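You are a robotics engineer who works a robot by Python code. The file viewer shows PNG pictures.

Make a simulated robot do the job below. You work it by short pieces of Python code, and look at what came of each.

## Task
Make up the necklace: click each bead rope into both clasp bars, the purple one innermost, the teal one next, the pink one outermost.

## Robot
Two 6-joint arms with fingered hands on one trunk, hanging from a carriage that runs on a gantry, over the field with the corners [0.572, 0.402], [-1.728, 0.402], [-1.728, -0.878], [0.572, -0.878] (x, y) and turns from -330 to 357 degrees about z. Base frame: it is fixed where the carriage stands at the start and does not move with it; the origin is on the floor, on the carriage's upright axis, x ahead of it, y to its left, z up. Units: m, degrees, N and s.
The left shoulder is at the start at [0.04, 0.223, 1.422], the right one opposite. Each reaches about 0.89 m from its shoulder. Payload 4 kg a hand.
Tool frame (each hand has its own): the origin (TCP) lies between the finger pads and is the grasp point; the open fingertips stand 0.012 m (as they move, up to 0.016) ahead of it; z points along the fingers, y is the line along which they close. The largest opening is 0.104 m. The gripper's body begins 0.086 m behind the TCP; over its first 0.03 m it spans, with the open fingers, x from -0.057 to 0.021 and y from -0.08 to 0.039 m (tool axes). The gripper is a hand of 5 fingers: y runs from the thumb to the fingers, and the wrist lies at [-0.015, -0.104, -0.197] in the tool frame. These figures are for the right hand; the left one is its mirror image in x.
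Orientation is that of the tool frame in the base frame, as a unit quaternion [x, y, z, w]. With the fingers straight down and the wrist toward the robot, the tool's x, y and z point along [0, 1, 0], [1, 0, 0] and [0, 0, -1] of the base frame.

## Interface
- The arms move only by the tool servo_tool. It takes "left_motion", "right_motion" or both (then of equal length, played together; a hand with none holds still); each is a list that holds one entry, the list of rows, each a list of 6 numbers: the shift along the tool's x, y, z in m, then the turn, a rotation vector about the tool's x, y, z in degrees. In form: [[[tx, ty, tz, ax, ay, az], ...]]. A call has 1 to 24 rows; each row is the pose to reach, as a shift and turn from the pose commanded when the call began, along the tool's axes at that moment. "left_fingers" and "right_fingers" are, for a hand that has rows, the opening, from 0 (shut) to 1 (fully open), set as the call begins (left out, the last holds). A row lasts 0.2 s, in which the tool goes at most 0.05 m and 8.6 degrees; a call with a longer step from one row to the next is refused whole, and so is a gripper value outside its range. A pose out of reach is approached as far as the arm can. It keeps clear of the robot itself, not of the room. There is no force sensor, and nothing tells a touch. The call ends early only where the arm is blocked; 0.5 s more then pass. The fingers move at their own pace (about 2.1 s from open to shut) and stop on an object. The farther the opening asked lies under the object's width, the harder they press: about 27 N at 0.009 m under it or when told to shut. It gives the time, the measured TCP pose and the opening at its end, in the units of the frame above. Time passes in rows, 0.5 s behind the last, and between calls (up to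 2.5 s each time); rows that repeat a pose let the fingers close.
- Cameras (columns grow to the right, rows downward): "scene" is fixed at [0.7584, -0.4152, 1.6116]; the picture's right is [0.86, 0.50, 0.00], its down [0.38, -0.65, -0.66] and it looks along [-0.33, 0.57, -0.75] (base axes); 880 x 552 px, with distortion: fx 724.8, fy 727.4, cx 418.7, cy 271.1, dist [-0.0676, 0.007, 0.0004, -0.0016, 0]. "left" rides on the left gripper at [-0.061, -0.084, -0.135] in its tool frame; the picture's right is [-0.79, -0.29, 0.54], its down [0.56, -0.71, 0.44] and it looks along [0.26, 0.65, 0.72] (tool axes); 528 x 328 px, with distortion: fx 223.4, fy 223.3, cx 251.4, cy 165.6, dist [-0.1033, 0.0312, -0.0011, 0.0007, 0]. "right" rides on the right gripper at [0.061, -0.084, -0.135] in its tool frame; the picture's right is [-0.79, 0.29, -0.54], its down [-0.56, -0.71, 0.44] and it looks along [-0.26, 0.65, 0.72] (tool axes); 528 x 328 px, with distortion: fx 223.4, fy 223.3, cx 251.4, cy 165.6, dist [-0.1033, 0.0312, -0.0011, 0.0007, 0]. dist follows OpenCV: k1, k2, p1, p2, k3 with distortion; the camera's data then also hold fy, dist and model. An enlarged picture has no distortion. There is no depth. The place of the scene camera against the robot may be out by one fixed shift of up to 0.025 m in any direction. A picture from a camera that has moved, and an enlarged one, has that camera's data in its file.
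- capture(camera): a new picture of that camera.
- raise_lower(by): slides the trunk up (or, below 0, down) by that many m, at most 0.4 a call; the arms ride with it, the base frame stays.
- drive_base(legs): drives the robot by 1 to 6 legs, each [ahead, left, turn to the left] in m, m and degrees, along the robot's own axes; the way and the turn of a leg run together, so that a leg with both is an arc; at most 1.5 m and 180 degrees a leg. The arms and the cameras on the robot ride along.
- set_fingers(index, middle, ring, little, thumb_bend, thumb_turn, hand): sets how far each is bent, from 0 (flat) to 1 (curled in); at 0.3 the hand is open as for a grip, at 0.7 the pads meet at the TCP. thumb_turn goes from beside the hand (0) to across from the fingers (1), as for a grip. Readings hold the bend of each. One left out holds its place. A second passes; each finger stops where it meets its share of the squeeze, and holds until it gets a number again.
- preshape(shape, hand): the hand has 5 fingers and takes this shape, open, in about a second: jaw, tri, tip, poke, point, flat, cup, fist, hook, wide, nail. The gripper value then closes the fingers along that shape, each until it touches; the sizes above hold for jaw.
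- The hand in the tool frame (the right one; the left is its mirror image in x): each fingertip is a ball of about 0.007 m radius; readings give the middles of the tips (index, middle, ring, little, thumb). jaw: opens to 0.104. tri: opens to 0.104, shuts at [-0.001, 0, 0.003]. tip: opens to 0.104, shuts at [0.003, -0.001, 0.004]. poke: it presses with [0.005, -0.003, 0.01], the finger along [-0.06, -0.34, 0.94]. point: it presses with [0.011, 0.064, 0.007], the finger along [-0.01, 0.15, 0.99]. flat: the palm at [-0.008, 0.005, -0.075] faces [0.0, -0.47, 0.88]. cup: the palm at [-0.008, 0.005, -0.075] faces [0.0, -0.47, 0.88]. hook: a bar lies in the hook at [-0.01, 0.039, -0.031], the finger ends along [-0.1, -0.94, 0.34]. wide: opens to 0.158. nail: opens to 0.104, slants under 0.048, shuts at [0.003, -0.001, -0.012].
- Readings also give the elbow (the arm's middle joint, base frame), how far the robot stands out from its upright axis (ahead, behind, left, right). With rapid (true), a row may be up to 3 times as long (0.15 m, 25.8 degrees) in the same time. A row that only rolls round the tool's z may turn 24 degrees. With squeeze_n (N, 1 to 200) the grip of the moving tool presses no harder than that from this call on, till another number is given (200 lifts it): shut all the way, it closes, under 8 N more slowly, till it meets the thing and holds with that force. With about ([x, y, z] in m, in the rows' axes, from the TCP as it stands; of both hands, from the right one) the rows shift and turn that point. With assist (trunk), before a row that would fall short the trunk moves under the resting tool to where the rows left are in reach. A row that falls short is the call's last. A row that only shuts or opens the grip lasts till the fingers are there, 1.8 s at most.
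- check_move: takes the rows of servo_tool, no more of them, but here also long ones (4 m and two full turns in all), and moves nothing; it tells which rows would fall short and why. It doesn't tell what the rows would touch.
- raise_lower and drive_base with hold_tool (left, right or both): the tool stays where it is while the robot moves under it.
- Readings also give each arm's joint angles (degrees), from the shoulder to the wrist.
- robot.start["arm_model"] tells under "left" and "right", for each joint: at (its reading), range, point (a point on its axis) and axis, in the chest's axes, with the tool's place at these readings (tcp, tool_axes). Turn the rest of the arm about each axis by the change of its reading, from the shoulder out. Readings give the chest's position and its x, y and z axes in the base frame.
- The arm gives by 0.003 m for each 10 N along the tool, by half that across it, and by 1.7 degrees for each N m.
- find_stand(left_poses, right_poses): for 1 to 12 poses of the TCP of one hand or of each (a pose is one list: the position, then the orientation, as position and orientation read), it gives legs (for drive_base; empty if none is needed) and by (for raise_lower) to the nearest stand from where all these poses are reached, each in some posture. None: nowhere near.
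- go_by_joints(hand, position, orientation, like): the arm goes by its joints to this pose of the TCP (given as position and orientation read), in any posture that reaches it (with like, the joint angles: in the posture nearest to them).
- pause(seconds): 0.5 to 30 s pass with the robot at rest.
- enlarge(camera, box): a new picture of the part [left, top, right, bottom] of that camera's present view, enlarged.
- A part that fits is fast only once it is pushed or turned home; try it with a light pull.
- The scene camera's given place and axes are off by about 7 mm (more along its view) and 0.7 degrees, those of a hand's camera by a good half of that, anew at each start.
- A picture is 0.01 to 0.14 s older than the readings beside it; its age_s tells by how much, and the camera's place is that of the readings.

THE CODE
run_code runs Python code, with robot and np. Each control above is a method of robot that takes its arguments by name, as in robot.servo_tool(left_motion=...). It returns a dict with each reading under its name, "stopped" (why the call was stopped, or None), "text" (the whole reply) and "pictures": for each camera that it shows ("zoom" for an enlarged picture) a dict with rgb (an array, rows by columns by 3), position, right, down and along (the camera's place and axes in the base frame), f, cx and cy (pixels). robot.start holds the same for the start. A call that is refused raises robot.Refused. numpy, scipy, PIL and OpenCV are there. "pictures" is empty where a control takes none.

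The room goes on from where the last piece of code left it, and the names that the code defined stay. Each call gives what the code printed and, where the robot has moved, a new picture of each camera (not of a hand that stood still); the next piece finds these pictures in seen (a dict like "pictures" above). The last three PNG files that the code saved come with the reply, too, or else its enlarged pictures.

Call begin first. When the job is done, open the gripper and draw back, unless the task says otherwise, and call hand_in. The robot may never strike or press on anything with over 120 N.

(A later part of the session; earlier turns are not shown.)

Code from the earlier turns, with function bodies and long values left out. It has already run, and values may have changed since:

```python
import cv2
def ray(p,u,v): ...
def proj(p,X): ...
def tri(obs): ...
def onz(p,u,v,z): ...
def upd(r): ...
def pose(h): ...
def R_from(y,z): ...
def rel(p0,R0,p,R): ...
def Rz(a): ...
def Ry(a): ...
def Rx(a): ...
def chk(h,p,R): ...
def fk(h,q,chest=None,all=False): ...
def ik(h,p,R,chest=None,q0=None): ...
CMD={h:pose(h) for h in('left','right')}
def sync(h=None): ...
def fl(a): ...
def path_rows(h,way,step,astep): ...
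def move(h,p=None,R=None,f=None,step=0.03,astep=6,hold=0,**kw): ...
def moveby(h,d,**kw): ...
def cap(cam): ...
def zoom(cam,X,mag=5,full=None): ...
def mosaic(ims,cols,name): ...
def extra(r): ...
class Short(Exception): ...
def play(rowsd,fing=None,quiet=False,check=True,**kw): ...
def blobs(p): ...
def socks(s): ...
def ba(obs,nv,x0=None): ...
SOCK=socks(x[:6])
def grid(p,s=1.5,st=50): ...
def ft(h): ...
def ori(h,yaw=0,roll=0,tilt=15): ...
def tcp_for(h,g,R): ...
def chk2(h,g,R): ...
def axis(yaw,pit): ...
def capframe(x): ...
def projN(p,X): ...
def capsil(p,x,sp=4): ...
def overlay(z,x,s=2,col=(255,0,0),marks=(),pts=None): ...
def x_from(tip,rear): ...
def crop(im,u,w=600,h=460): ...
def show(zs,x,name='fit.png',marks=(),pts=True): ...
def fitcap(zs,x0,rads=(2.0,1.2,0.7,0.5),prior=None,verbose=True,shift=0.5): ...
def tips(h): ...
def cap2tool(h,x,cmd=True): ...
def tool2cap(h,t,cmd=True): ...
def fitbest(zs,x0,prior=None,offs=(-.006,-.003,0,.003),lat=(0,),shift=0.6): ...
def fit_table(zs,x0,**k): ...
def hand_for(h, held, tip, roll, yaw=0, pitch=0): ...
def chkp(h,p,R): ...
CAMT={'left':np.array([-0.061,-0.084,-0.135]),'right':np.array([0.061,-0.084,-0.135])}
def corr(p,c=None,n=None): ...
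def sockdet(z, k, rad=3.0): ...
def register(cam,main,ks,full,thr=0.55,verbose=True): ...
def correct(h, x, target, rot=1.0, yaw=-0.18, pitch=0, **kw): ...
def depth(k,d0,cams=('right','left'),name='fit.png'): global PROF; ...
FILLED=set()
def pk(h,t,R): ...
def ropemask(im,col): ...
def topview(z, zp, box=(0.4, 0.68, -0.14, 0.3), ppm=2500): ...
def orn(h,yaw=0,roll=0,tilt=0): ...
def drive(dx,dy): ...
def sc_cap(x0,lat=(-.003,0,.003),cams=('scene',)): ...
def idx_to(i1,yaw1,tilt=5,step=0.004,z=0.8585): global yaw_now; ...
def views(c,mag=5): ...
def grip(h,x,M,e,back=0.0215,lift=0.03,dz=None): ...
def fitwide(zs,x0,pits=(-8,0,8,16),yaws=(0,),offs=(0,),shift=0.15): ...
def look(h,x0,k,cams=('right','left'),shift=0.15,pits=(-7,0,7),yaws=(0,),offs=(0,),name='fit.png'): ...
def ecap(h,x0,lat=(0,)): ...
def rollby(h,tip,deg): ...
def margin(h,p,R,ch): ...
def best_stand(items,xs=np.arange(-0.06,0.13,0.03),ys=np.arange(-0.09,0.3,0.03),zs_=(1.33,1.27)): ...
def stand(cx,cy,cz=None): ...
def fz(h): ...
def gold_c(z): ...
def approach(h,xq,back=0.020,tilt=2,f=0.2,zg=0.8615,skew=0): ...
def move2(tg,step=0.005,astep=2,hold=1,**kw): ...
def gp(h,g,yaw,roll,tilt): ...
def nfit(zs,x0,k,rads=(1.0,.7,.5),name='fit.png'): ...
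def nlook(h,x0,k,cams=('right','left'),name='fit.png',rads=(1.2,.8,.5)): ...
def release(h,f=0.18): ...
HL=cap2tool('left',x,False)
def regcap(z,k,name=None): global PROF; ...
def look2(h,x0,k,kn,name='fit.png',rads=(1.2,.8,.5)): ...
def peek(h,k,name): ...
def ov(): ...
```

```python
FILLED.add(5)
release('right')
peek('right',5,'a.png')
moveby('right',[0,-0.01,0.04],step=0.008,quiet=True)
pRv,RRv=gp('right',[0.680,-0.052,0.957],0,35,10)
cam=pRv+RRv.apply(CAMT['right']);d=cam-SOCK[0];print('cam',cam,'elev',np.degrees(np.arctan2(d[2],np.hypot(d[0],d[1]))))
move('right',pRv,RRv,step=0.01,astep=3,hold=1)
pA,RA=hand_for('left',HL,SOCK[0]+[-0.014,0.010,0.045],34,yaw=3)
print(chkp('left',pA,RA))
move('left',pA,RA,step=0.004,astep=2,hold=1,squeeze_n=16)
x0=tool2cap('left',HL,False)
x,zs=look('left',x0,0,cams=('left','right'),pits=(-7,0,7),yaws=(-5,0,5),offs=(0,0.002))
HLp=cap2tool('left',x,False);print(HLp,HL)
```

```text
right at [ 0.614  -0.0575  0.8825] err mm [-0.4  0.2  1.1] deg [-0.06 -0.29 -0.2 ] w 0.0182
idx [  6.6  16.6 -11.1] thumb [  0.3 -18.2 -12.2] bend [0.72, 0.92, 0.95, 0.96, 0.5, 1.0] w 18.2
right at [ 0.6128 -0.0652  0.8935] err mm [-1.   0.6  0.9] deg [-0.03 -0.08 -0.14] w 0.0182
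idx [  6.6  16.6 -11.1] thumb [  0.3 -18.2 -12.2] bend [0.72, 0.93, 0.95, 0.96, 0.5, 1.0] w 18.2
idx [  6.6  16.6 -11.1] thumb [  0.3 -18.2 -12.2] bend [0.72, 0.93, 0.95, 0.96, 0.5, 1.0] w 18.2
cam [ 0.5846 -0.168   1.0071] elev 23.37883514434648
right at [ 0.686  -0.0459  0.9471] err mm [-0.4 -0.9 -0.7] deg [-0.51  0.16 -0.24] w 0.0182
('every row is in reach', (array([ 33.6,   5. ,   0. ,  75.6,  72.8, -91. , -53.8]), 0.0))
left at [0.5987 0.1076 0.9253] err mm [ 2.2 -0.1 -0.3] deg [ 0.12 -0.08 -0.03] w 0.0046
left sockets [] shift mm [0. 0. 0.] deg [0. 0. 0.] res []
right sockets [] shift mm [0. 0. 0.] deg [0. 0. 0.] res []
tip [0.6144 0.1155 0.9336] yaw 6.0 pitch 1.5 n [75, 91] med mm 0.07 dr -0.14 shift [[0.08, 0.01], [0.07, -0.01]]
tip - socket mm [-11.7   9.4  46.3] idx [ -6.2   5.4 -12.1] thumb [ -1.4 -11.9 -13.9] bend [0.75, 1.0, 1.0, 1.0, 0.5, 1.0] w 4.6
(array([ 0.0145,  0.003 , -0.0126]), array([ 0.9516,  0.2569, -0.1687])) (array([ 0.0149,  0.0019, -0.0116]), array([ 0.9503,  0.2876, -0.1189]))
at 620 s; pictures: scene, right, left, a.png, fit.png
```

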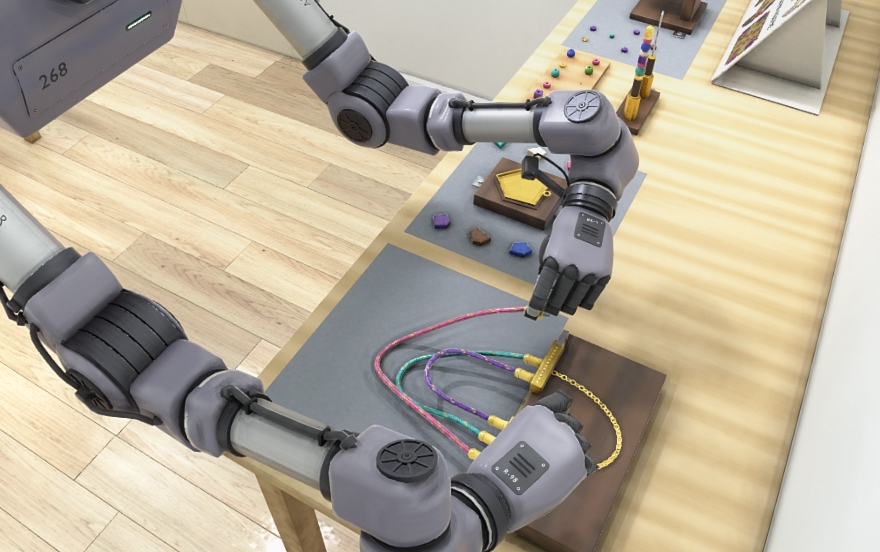

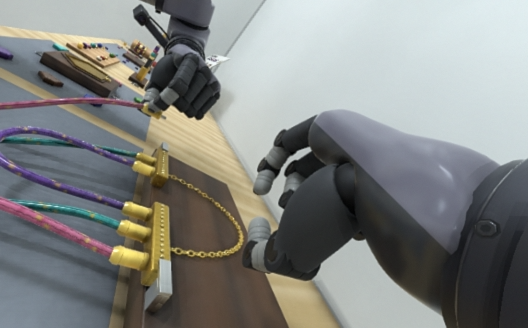

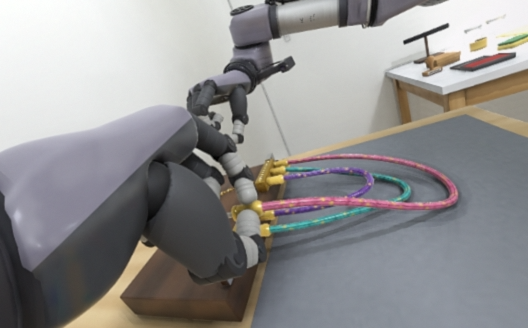

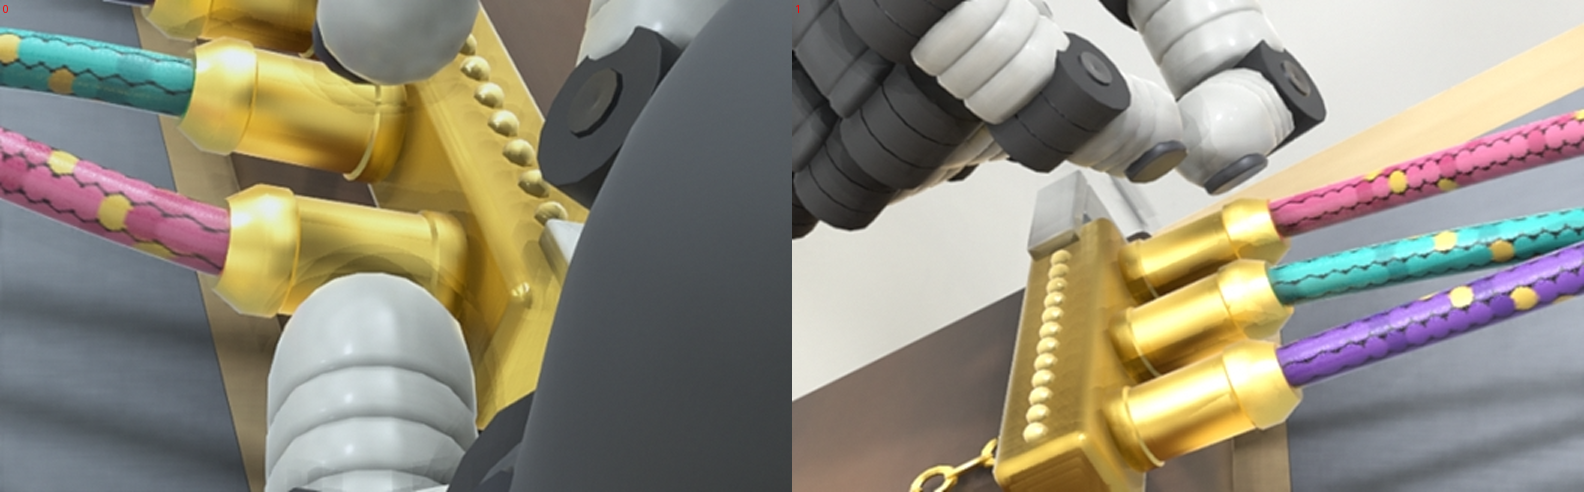

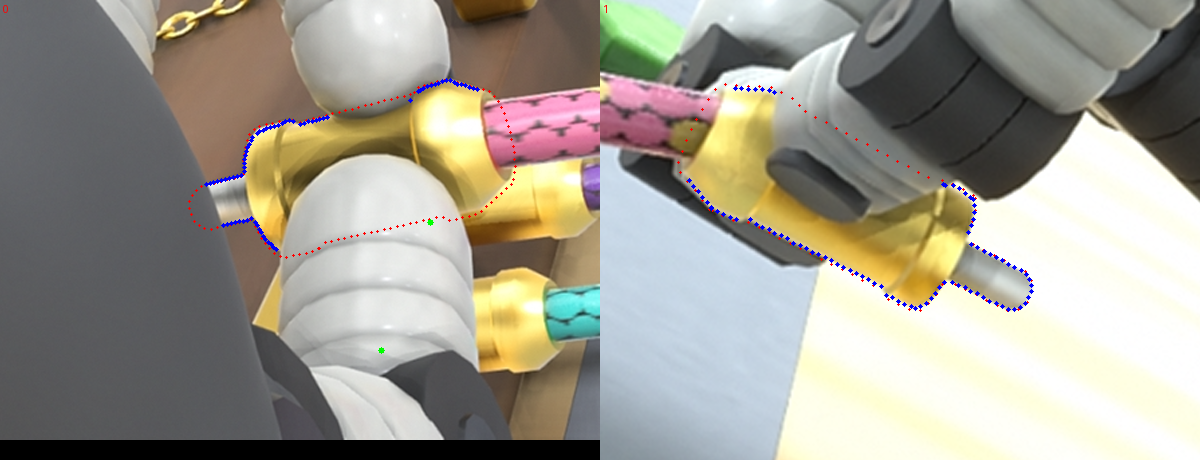

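```python
def look3(h,x0,k,kn,name='fit.png',rads=(1.2,.8,.5)):
    o='left' if h=='right' else 'right';c0=x0[:3]-0.005*axis(*x0[3:]);zs=[];ims=[]
    for c in (h,o):
        f=cap(c);z=zoom(c,(c0+SOCK[kn])/2,6,corr(f))
        ims.append(regcap(z,kn if c==h else 2 if k==0 else 3));zs.append(z)
    x=nfit(zs,x0,k,rads,name);print(ft(h));mosaic([cv2.resize(i,None,fx=.8,fy=.8) for i in ims],2,'reg.png');return x,zs
xe=correct('left',x,SOCK[0]+[-0.011,0.004,0.018],step=0.004,yaw=1)
xe=correct('left',xe,SOCK[0]+[-0.010,0.001,0.001],step=0.002)
x,zs=look3('left',xe,0,1,rads=(1.8,1.2,.8,.5))
```

```text
left at [0.5978 0.1048 0.8982] err mm [1.4 0.8 0.4] deg [ 0.26 -0.37  0.11] w 0.0047
left at [0.5989 0.1009 0.8814] err mm [ 1.6 -0.4  0.6] deg [ 0.21 -0.39 -0.03] w 0.0041
left reg on cap 1 shift [-1.86 -1.02] n pts 71
right reg on cap 2 shift [-1.07 -1.04] n pts 65
tip [0.6168 0.1065 0.8879] yaw -1.0 pitch 1.1 n [87, 70] med mm 0.06 dr -0.20 shift [[0.14, 0.02], [0.13, -0.02]]
tip - socket mm [-9.4  0.3  0.6]
idx [ -5.9   7.3 -12.3] thumb [ -1.2 -11.3 -14.5] bend [0.75, 1.0, 1.0, 1.0, 0.5, 1.0] w 4.1
at 624 s; pictures: scene, left, fit.png, reg.png
```

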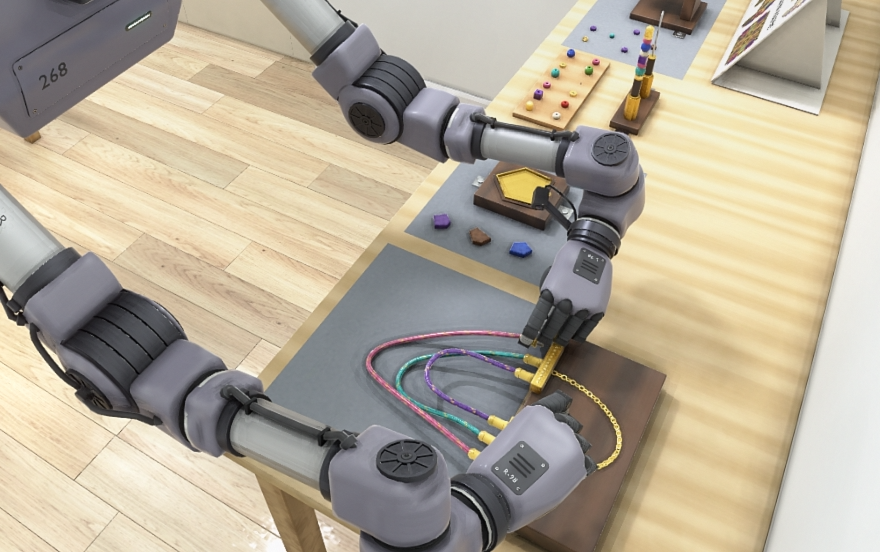

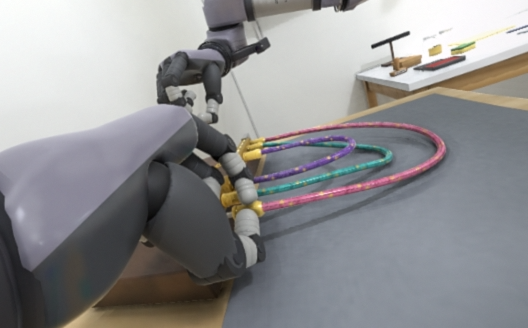

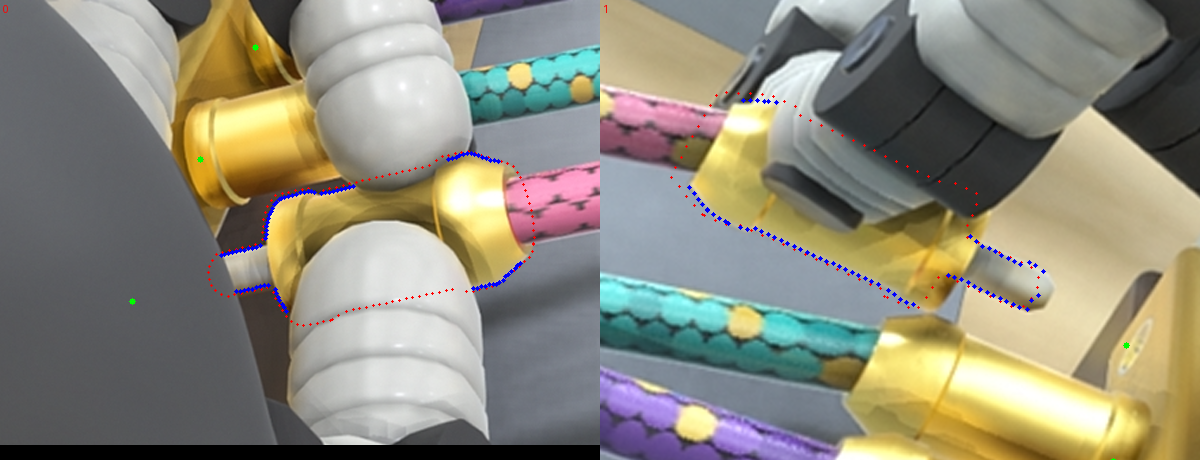

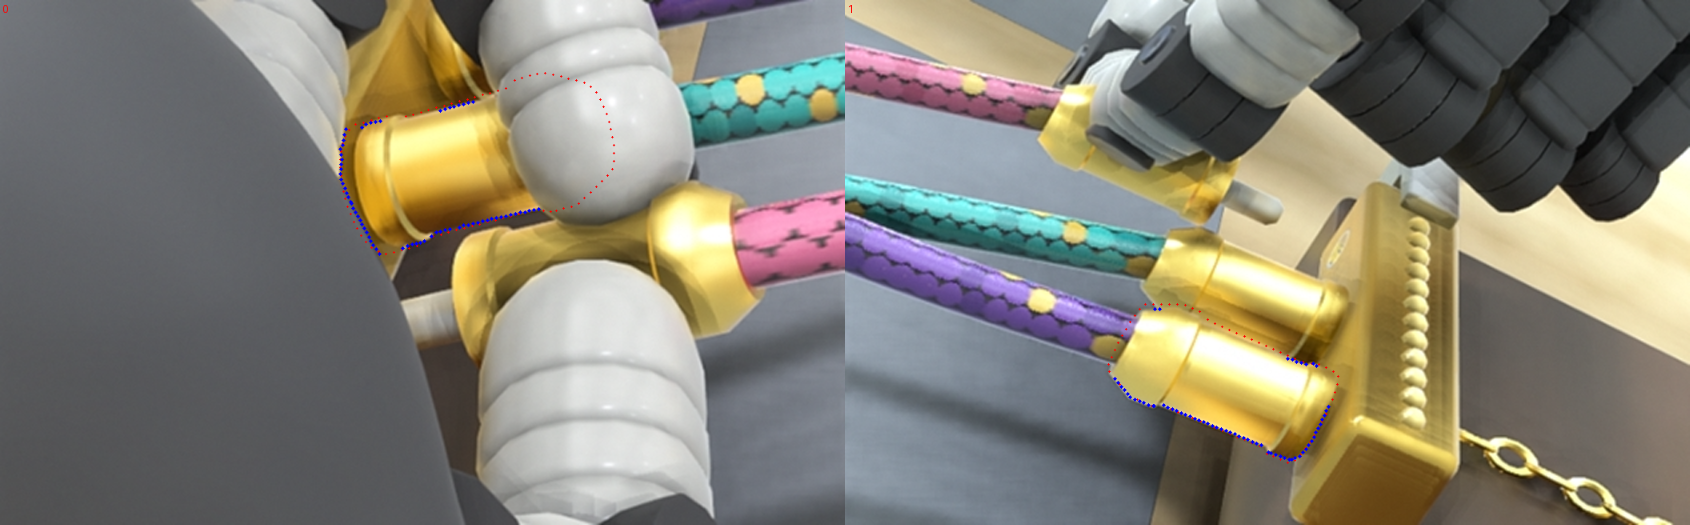

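```python
moveby('left',[0.0045,0,0.0001],step=0.0012,hold=1)
x,zs=look3('left',x+[0.0055,0,-0.0004,0,0],0,1,rads=(1.5,1.2,.8,.5))
```

```text
left at [0.6041 0.102  0.8804] err mm [ 2.3  0.7 -0.5] deg [ 0.21 -0.22 -0.21] w 0.0041
left reg on cap 1 shift [-0.2  -1.26] n pts 36
right reg on cap 2 shift [-1.16 -0.95] n pts 67
tip [0.6225 0.1074 0.8871] yaw -0.4 pitch 0.9 n [86, 72] med mm 0.05 dr -0.15 shift [[0.22, 0.04], [0.2, -0.03]]
tip - socket mm [-3.6  1.3 -0.2]
idx [ -5.9   7.3 -12.3] thumb [ -1.2 -11.3 -14.5] bend [0.75, 1.0, 1.0, 1.0, 0.5, 1.0] w 4.1
at 626 s; pictures: scene, left, fit.png, reg.png
```

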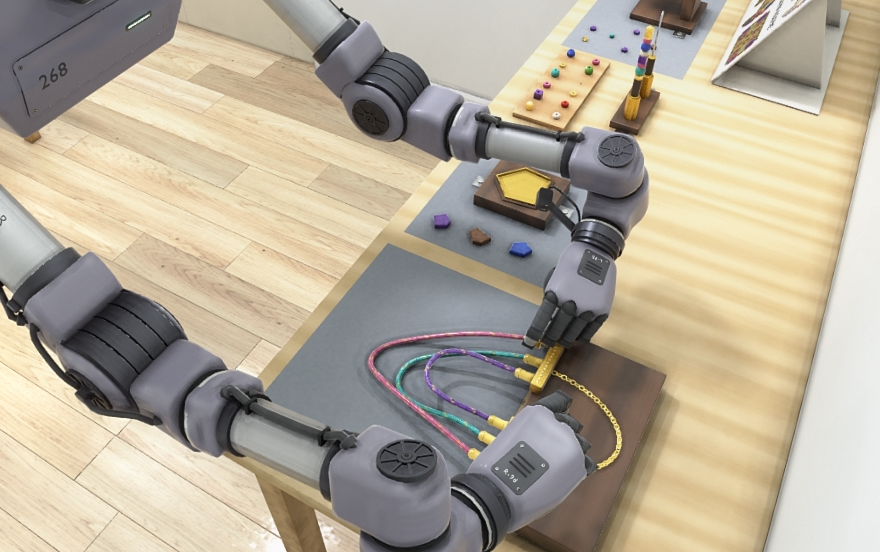

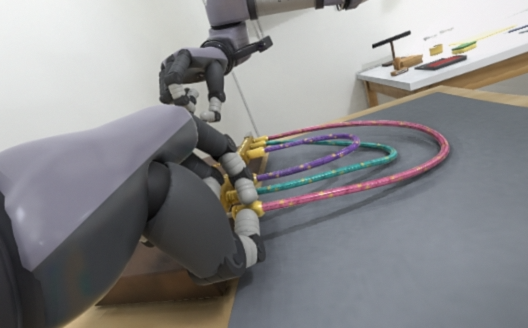

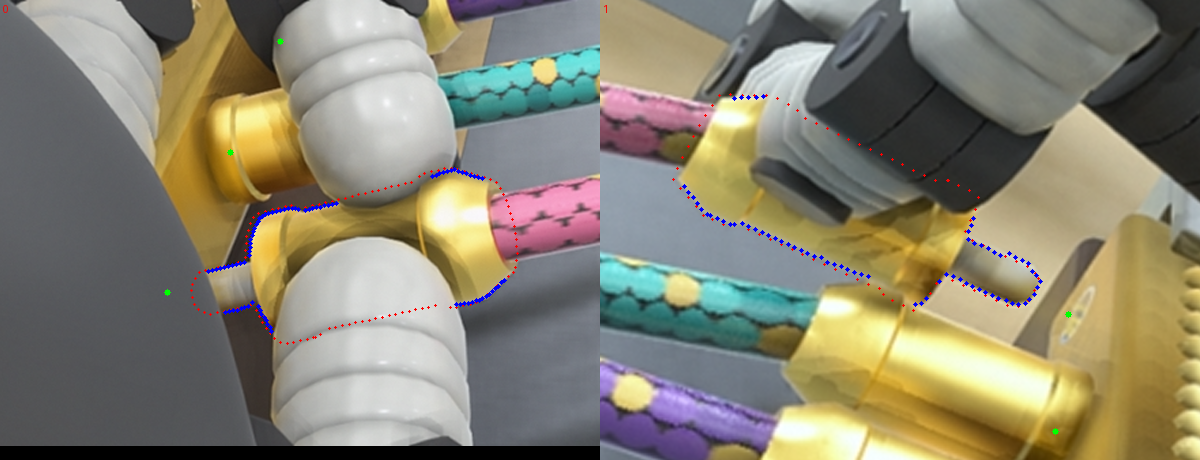

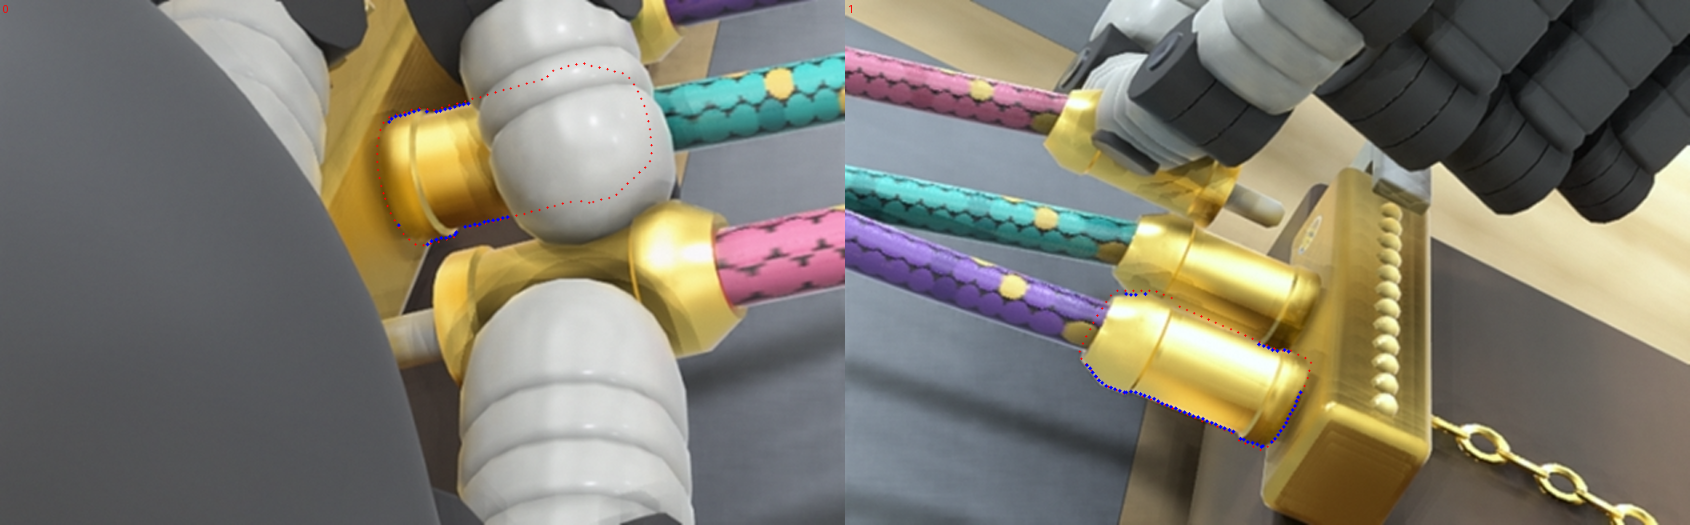

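```python
moveby('left',[0.0008,-0.001,0.0003],step=0.001,hold=1)
x,zs=look3('left',x+[0.0008,-0.001,0.0003,0,0],0,1,rads=(1.2,.8,.5))
```

```text
left at [0.6046 0.101  0.8818] err mm [2.  0.7 0.6] deg [ 0.09 -0.44 -0.12] w 0.0041
left reg on cap 1 shift [ 0.49 -0.91] n pts 32
right reg on cap 2 shift [-1.25 -1.01] n pts 68
tip [0.6232 0.1067 0.8878] yaw -0.1 pitch 0.7 n [86, 76] med mm 0.05 dr -0.12 shift [[0.22, 0.03], [0.19, -0.02]]
tip - socket mm [-3.   0.6  0.5]
idx [ -5.9   7.3 -12.3] thumb [ -1.2 -11.3 -14.5] bend [0.75, 1.0, 1.0, 1.0, 0.5, 1.0] w 4.1
at 626 s; pictures: scene, fit.png, reg.png
```

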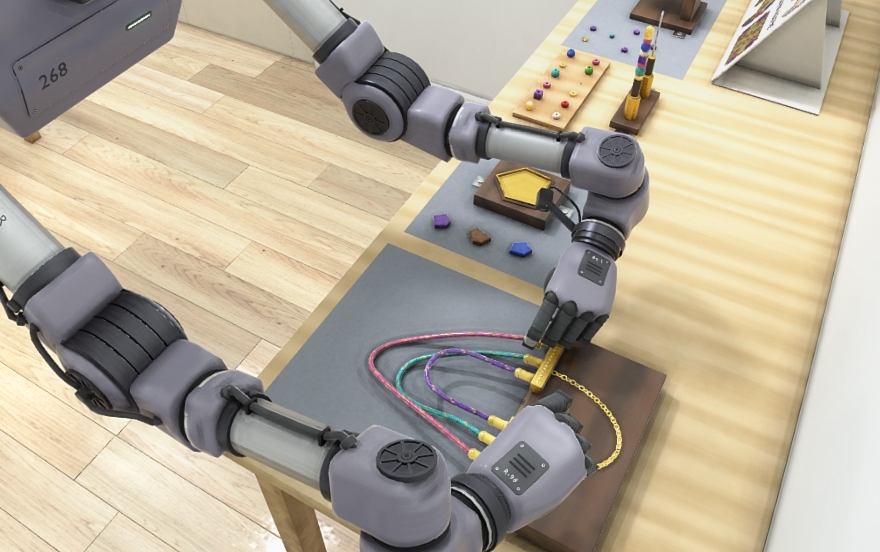

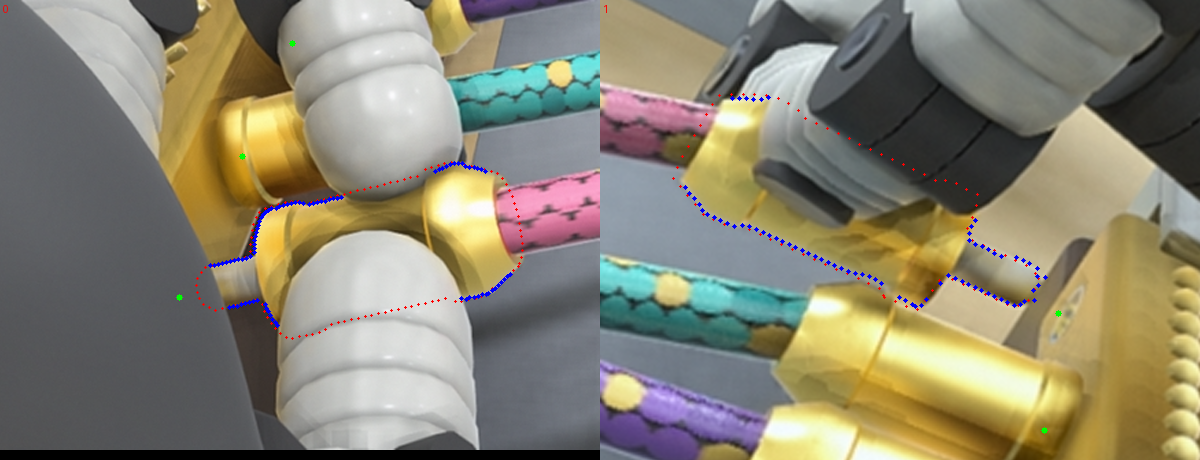

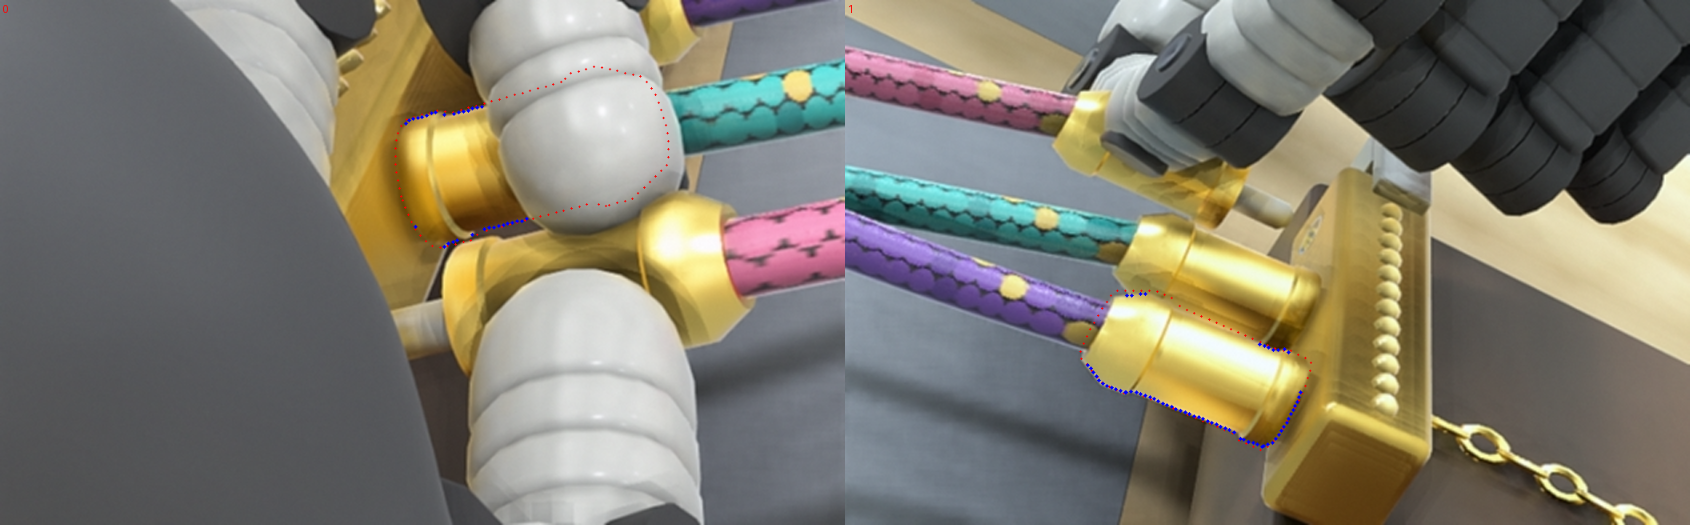

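```python
rows=path_rows('left',[(CMD['left'][0]+[0.001,-0.0005,0],CMD['left'][1]),(CMD['left'][0]+[0.006,-0.0005,0],CMD['left'][1])],0.001,2);play({'left':rows+[rows[-1]]})
peek('left',0,'a.png')
```

```text
left at [0.6094 0.1003 0.8798] err mm [ 0.8  0.5 -1.4] deg [ 0.09 -0.44 -0.12] w 0.0044
idx [ -5.9   7.3 -12.3] thumb [ -1.2 -11.3 -14.5] bend [0.75, 1.0, 1.0, 1.0, 0.5, 1.0] w 4.4
at 628 s; pictures: scene, left, a.png
```

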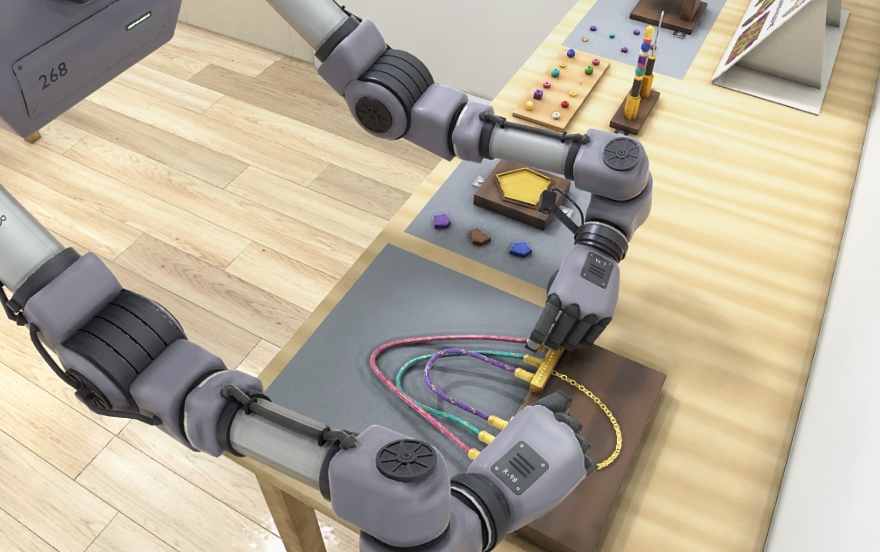

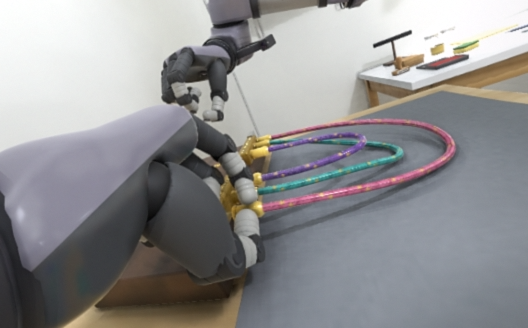

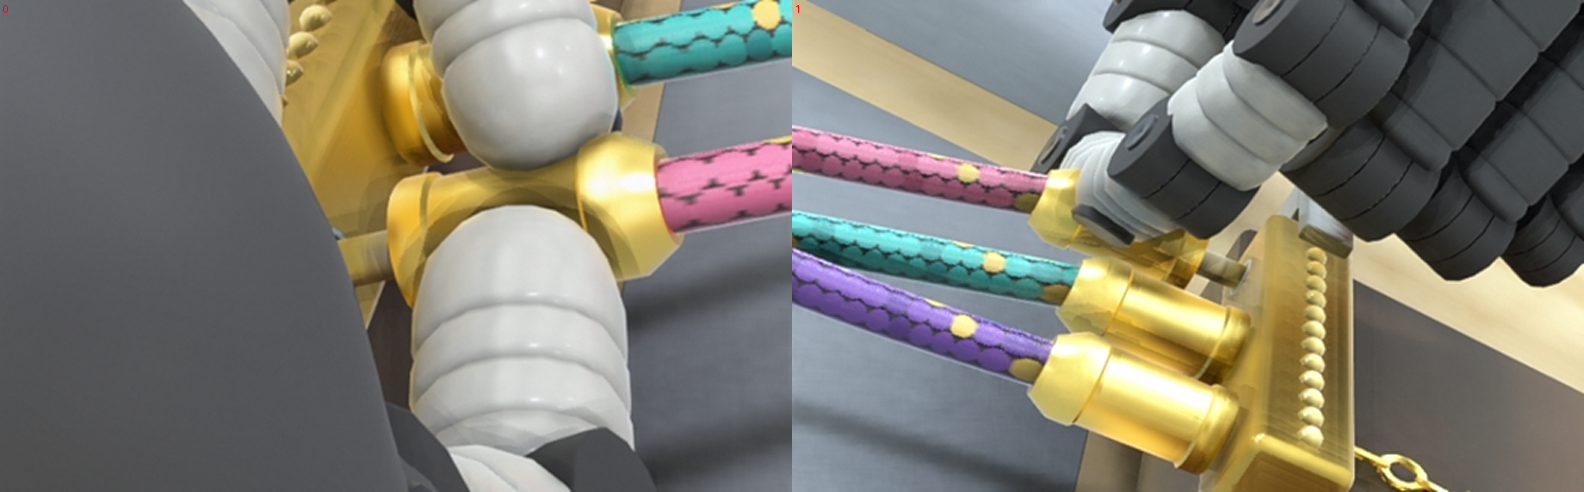

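```python
moveby('left',[0.004,0,0.0003],step=0.001,hold=1);peek('left',0,'a.png')
moveby('left',[0.003,0,0],step=0.001,hold=1);peek('left',0,'b.png')
moveby('left',[0.002,0,0],step=0.001,hold=1);peek('left',0,'c.png')
```

```text
left at [0.6116 0.099  0.8802] err mm [-1.  -0.8 -1.3] deg [ 0.18 -0.21 -0.2 ] w 0.0043
idx [ -5.9   7.3 -12.3] thumb [ -1.2 -11.3 -14.5] bend [0.75, 1.0, 1.0, 1.0, 0.5, 1.0] w 4.3
left at [0.6152 0.0988 0.8801] err mm [-0.4 -1.  -1.4] deg [ 0.07 -0.22 -0.19] w 0.0043
idx [ -5.9   7.3 -12.3] thumb [ -1.8 -12.2 -13.1] bend [0.75, 1.0, 1.0, 1.0, 0.5, 1.0] w 4.3
left at [0.6159 0.0991 0.8802] err mm [-1.7 -0.7 -1.3] deg [ 0.07 -0.22 -0.19] w 0.0044
idx [ -5.9   7.3 -12.3] thumb [ -1.8 -12.2 -13.1] bend [0.75, 1.0, 1.0, 1.0, 0.5, 1.0] w 4.4
at 631 s; pictures: scene, left, a.png, b.png, c.png
```

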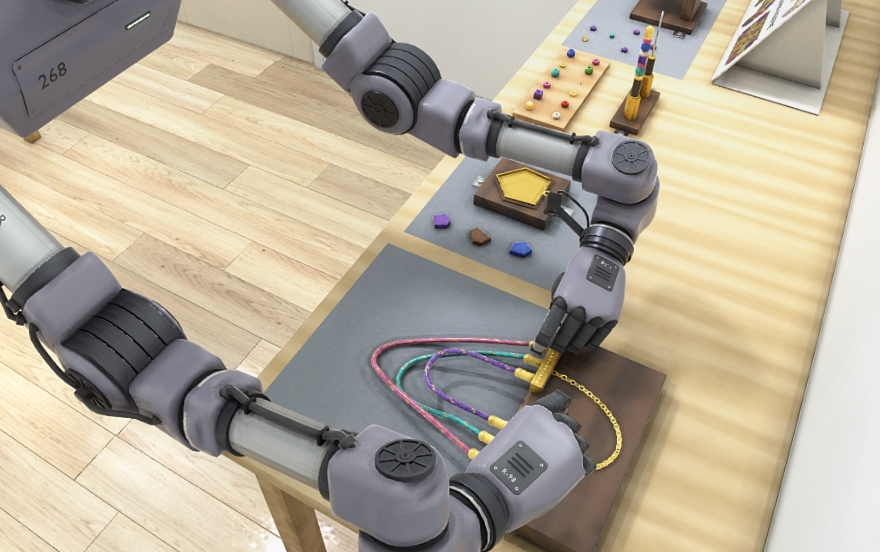

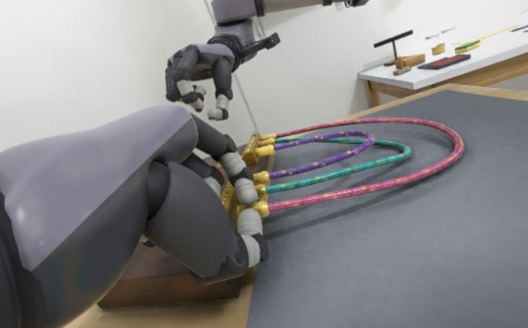

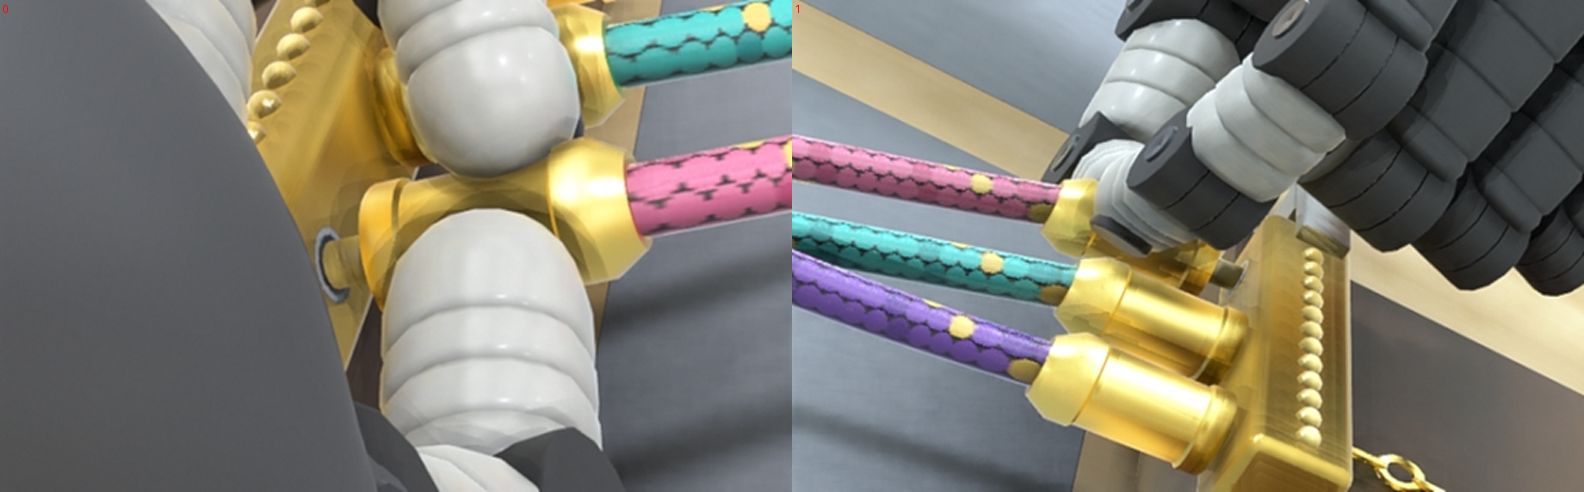

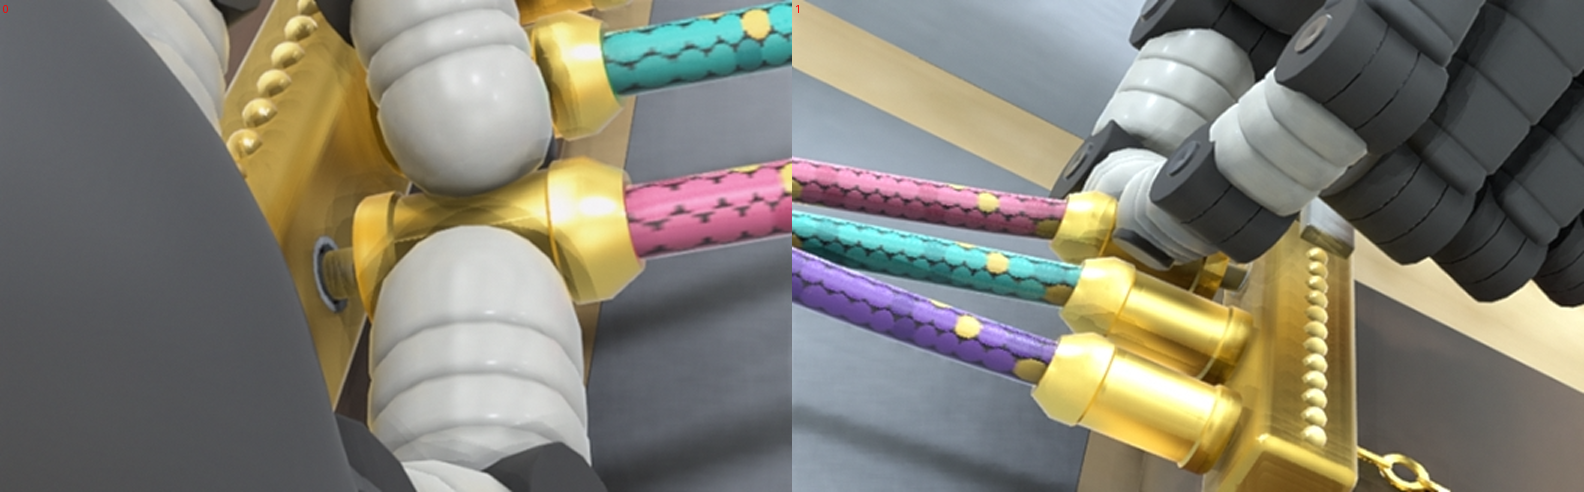

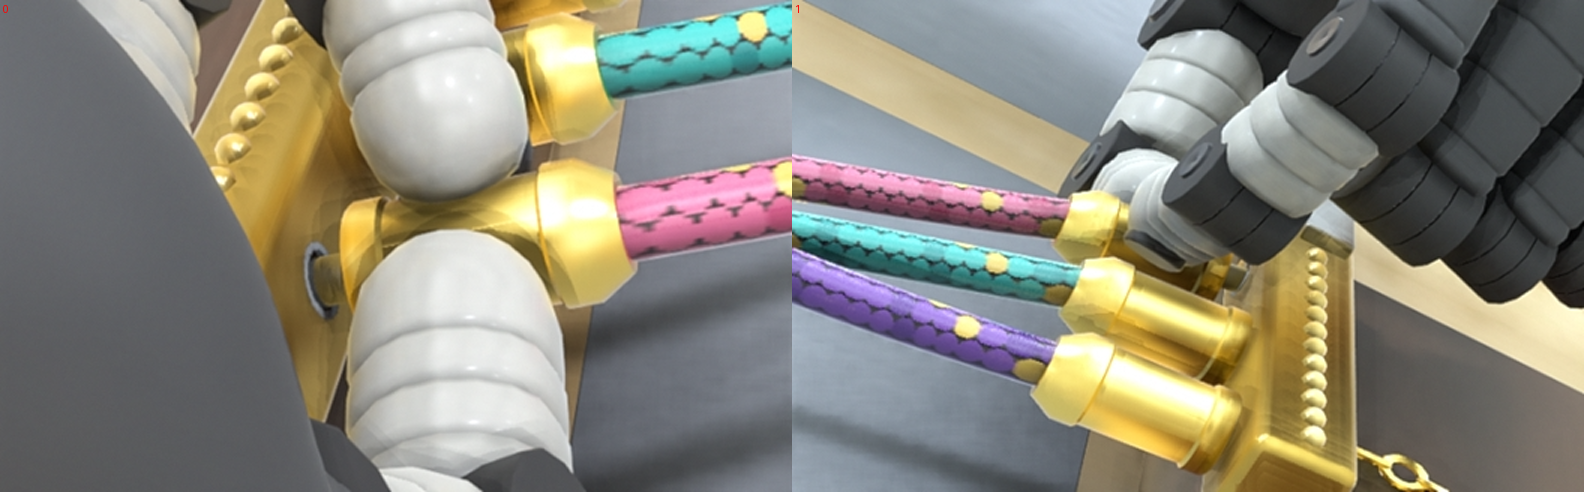

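```python
moveby('left',[-0.001,0.0010,0.0020],step=0.0008,hold=1);peek('left',0,'a.png')
```

```text
left at [0.6171 0.1    0.8824] err mm [ 0.5 -0.8 -1.1] deg [ 0.18 -0.21 -0.2 ] w 0.0045
idx [ -5.9   7.3 -12.3] thumb [ -0.8 -11.8 -14.6] bend [0.75, 1.0, 1.0, 1.0, 0.5, 1.0] w 4.5
at 632 s; pictures: scene, a.png
```

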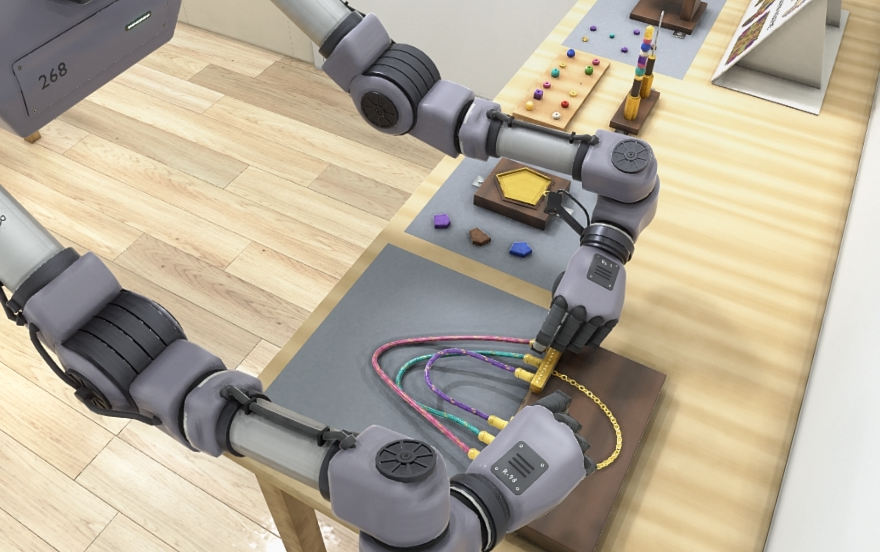

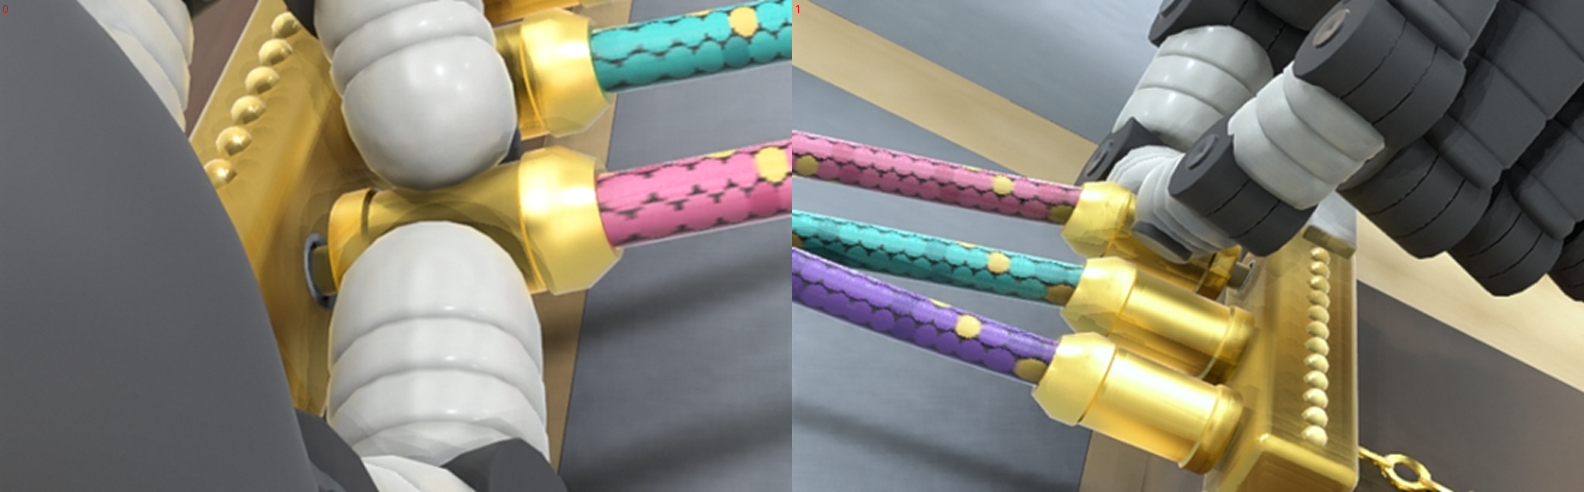

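```python
move('left',f=0,squeeze_n=22,hold=2)
moveby('left',[0.0025,0.0002,0.0006],step=0.0008,hold=1);peek('left',0,'a.png')
```

```text
left at [0.6172 0.1001 0.8827] err mm [ 0.6 -0.7 -0.8] deg [ 0.08 -0.33 -0.16] w 0.0034
left at [0.6192 0.1    0.882 ] err mm [ 0.1 -1.  -2.1] deg [ 0.19 -0.17 -0.09] w 0.0032
idx [ -5.5   6.3 -12. ] thumb [ -0.8 -10.9 -13.1] bend [0.75, 1.0, 1.0, 1.0, 0.51, 1.0] w 3.2
at 634 s; pictures: scene, a.png
```

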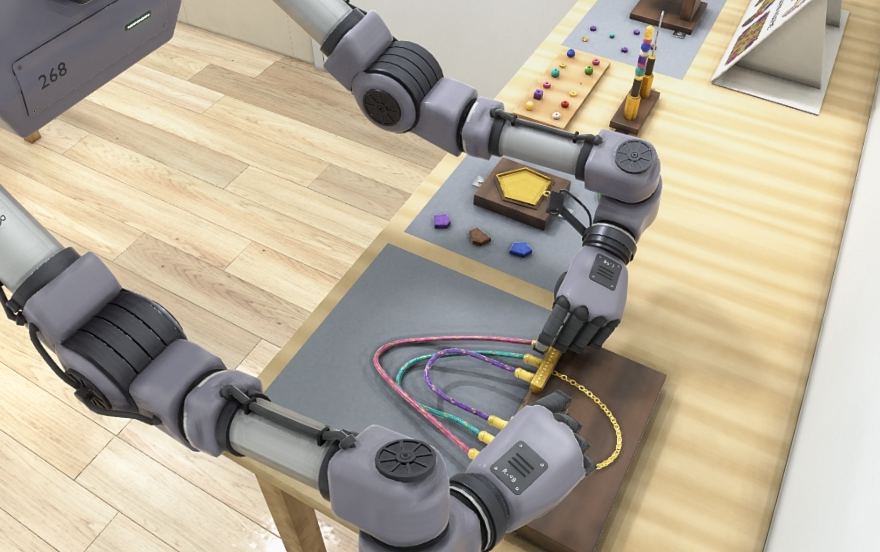

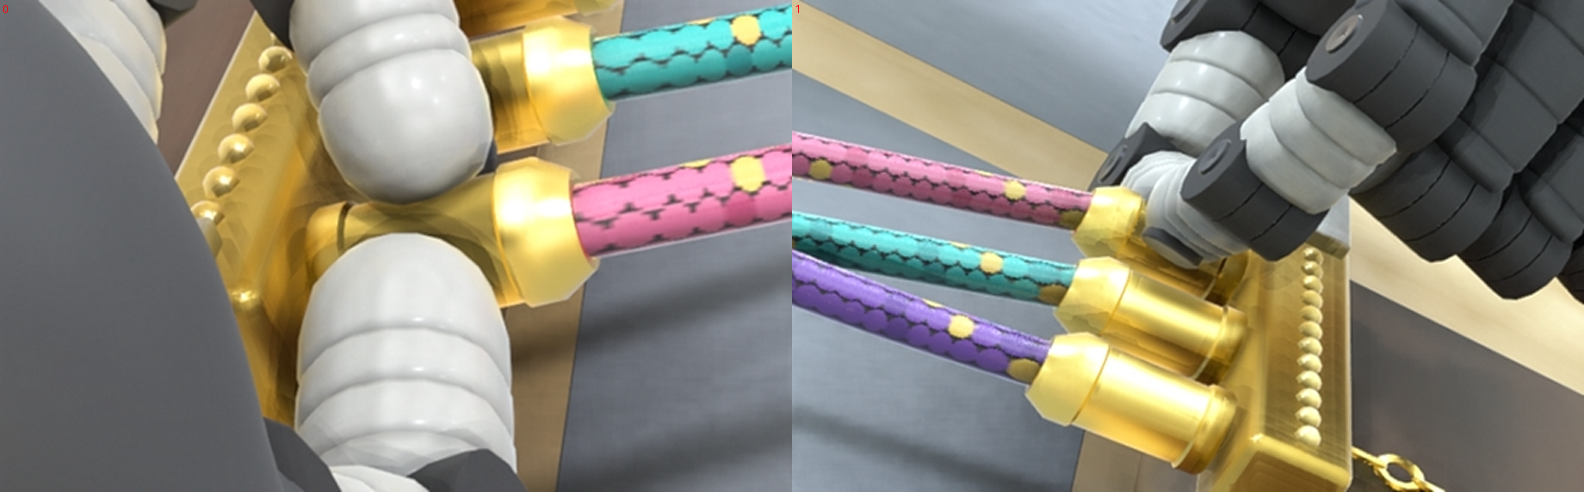

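```python
moveby('left',[0.002,0,0],step=0.0008,hold=1);peek('left',0,'a.png')
moveby('left',[0.001,0,0],step=0.0008,hold=1);peek('left',0,'b.png')
```

```text
left at [0.6187 0.1006 0.8826] err mm [-2.4 -0.4 -1.5] deg [ 0.06 -0.11 -0.22] w 0.0032
idx [ -5.5   6.3 -12. ] thumb [ -0.8 -10.9 -13.1] bend [0.75, 1.0, 1.0, 1.0, 0.51, 1.0] w 3.2
left at [0.6188 0.1005 0.8826] err mm [-3.3 -0.5 -1.5] deg [ 0.17 -0.1  -0.23] w 0.0032
idx [ -5.5   6.3 -12. ] thumb [ -0.8 -10.9 -13.1] bend [0.75, 1.0, 1.0, 1.0, 0.51, 1.0] w 3.2
at 635 s; pictures: scene, a.png, b.png
```

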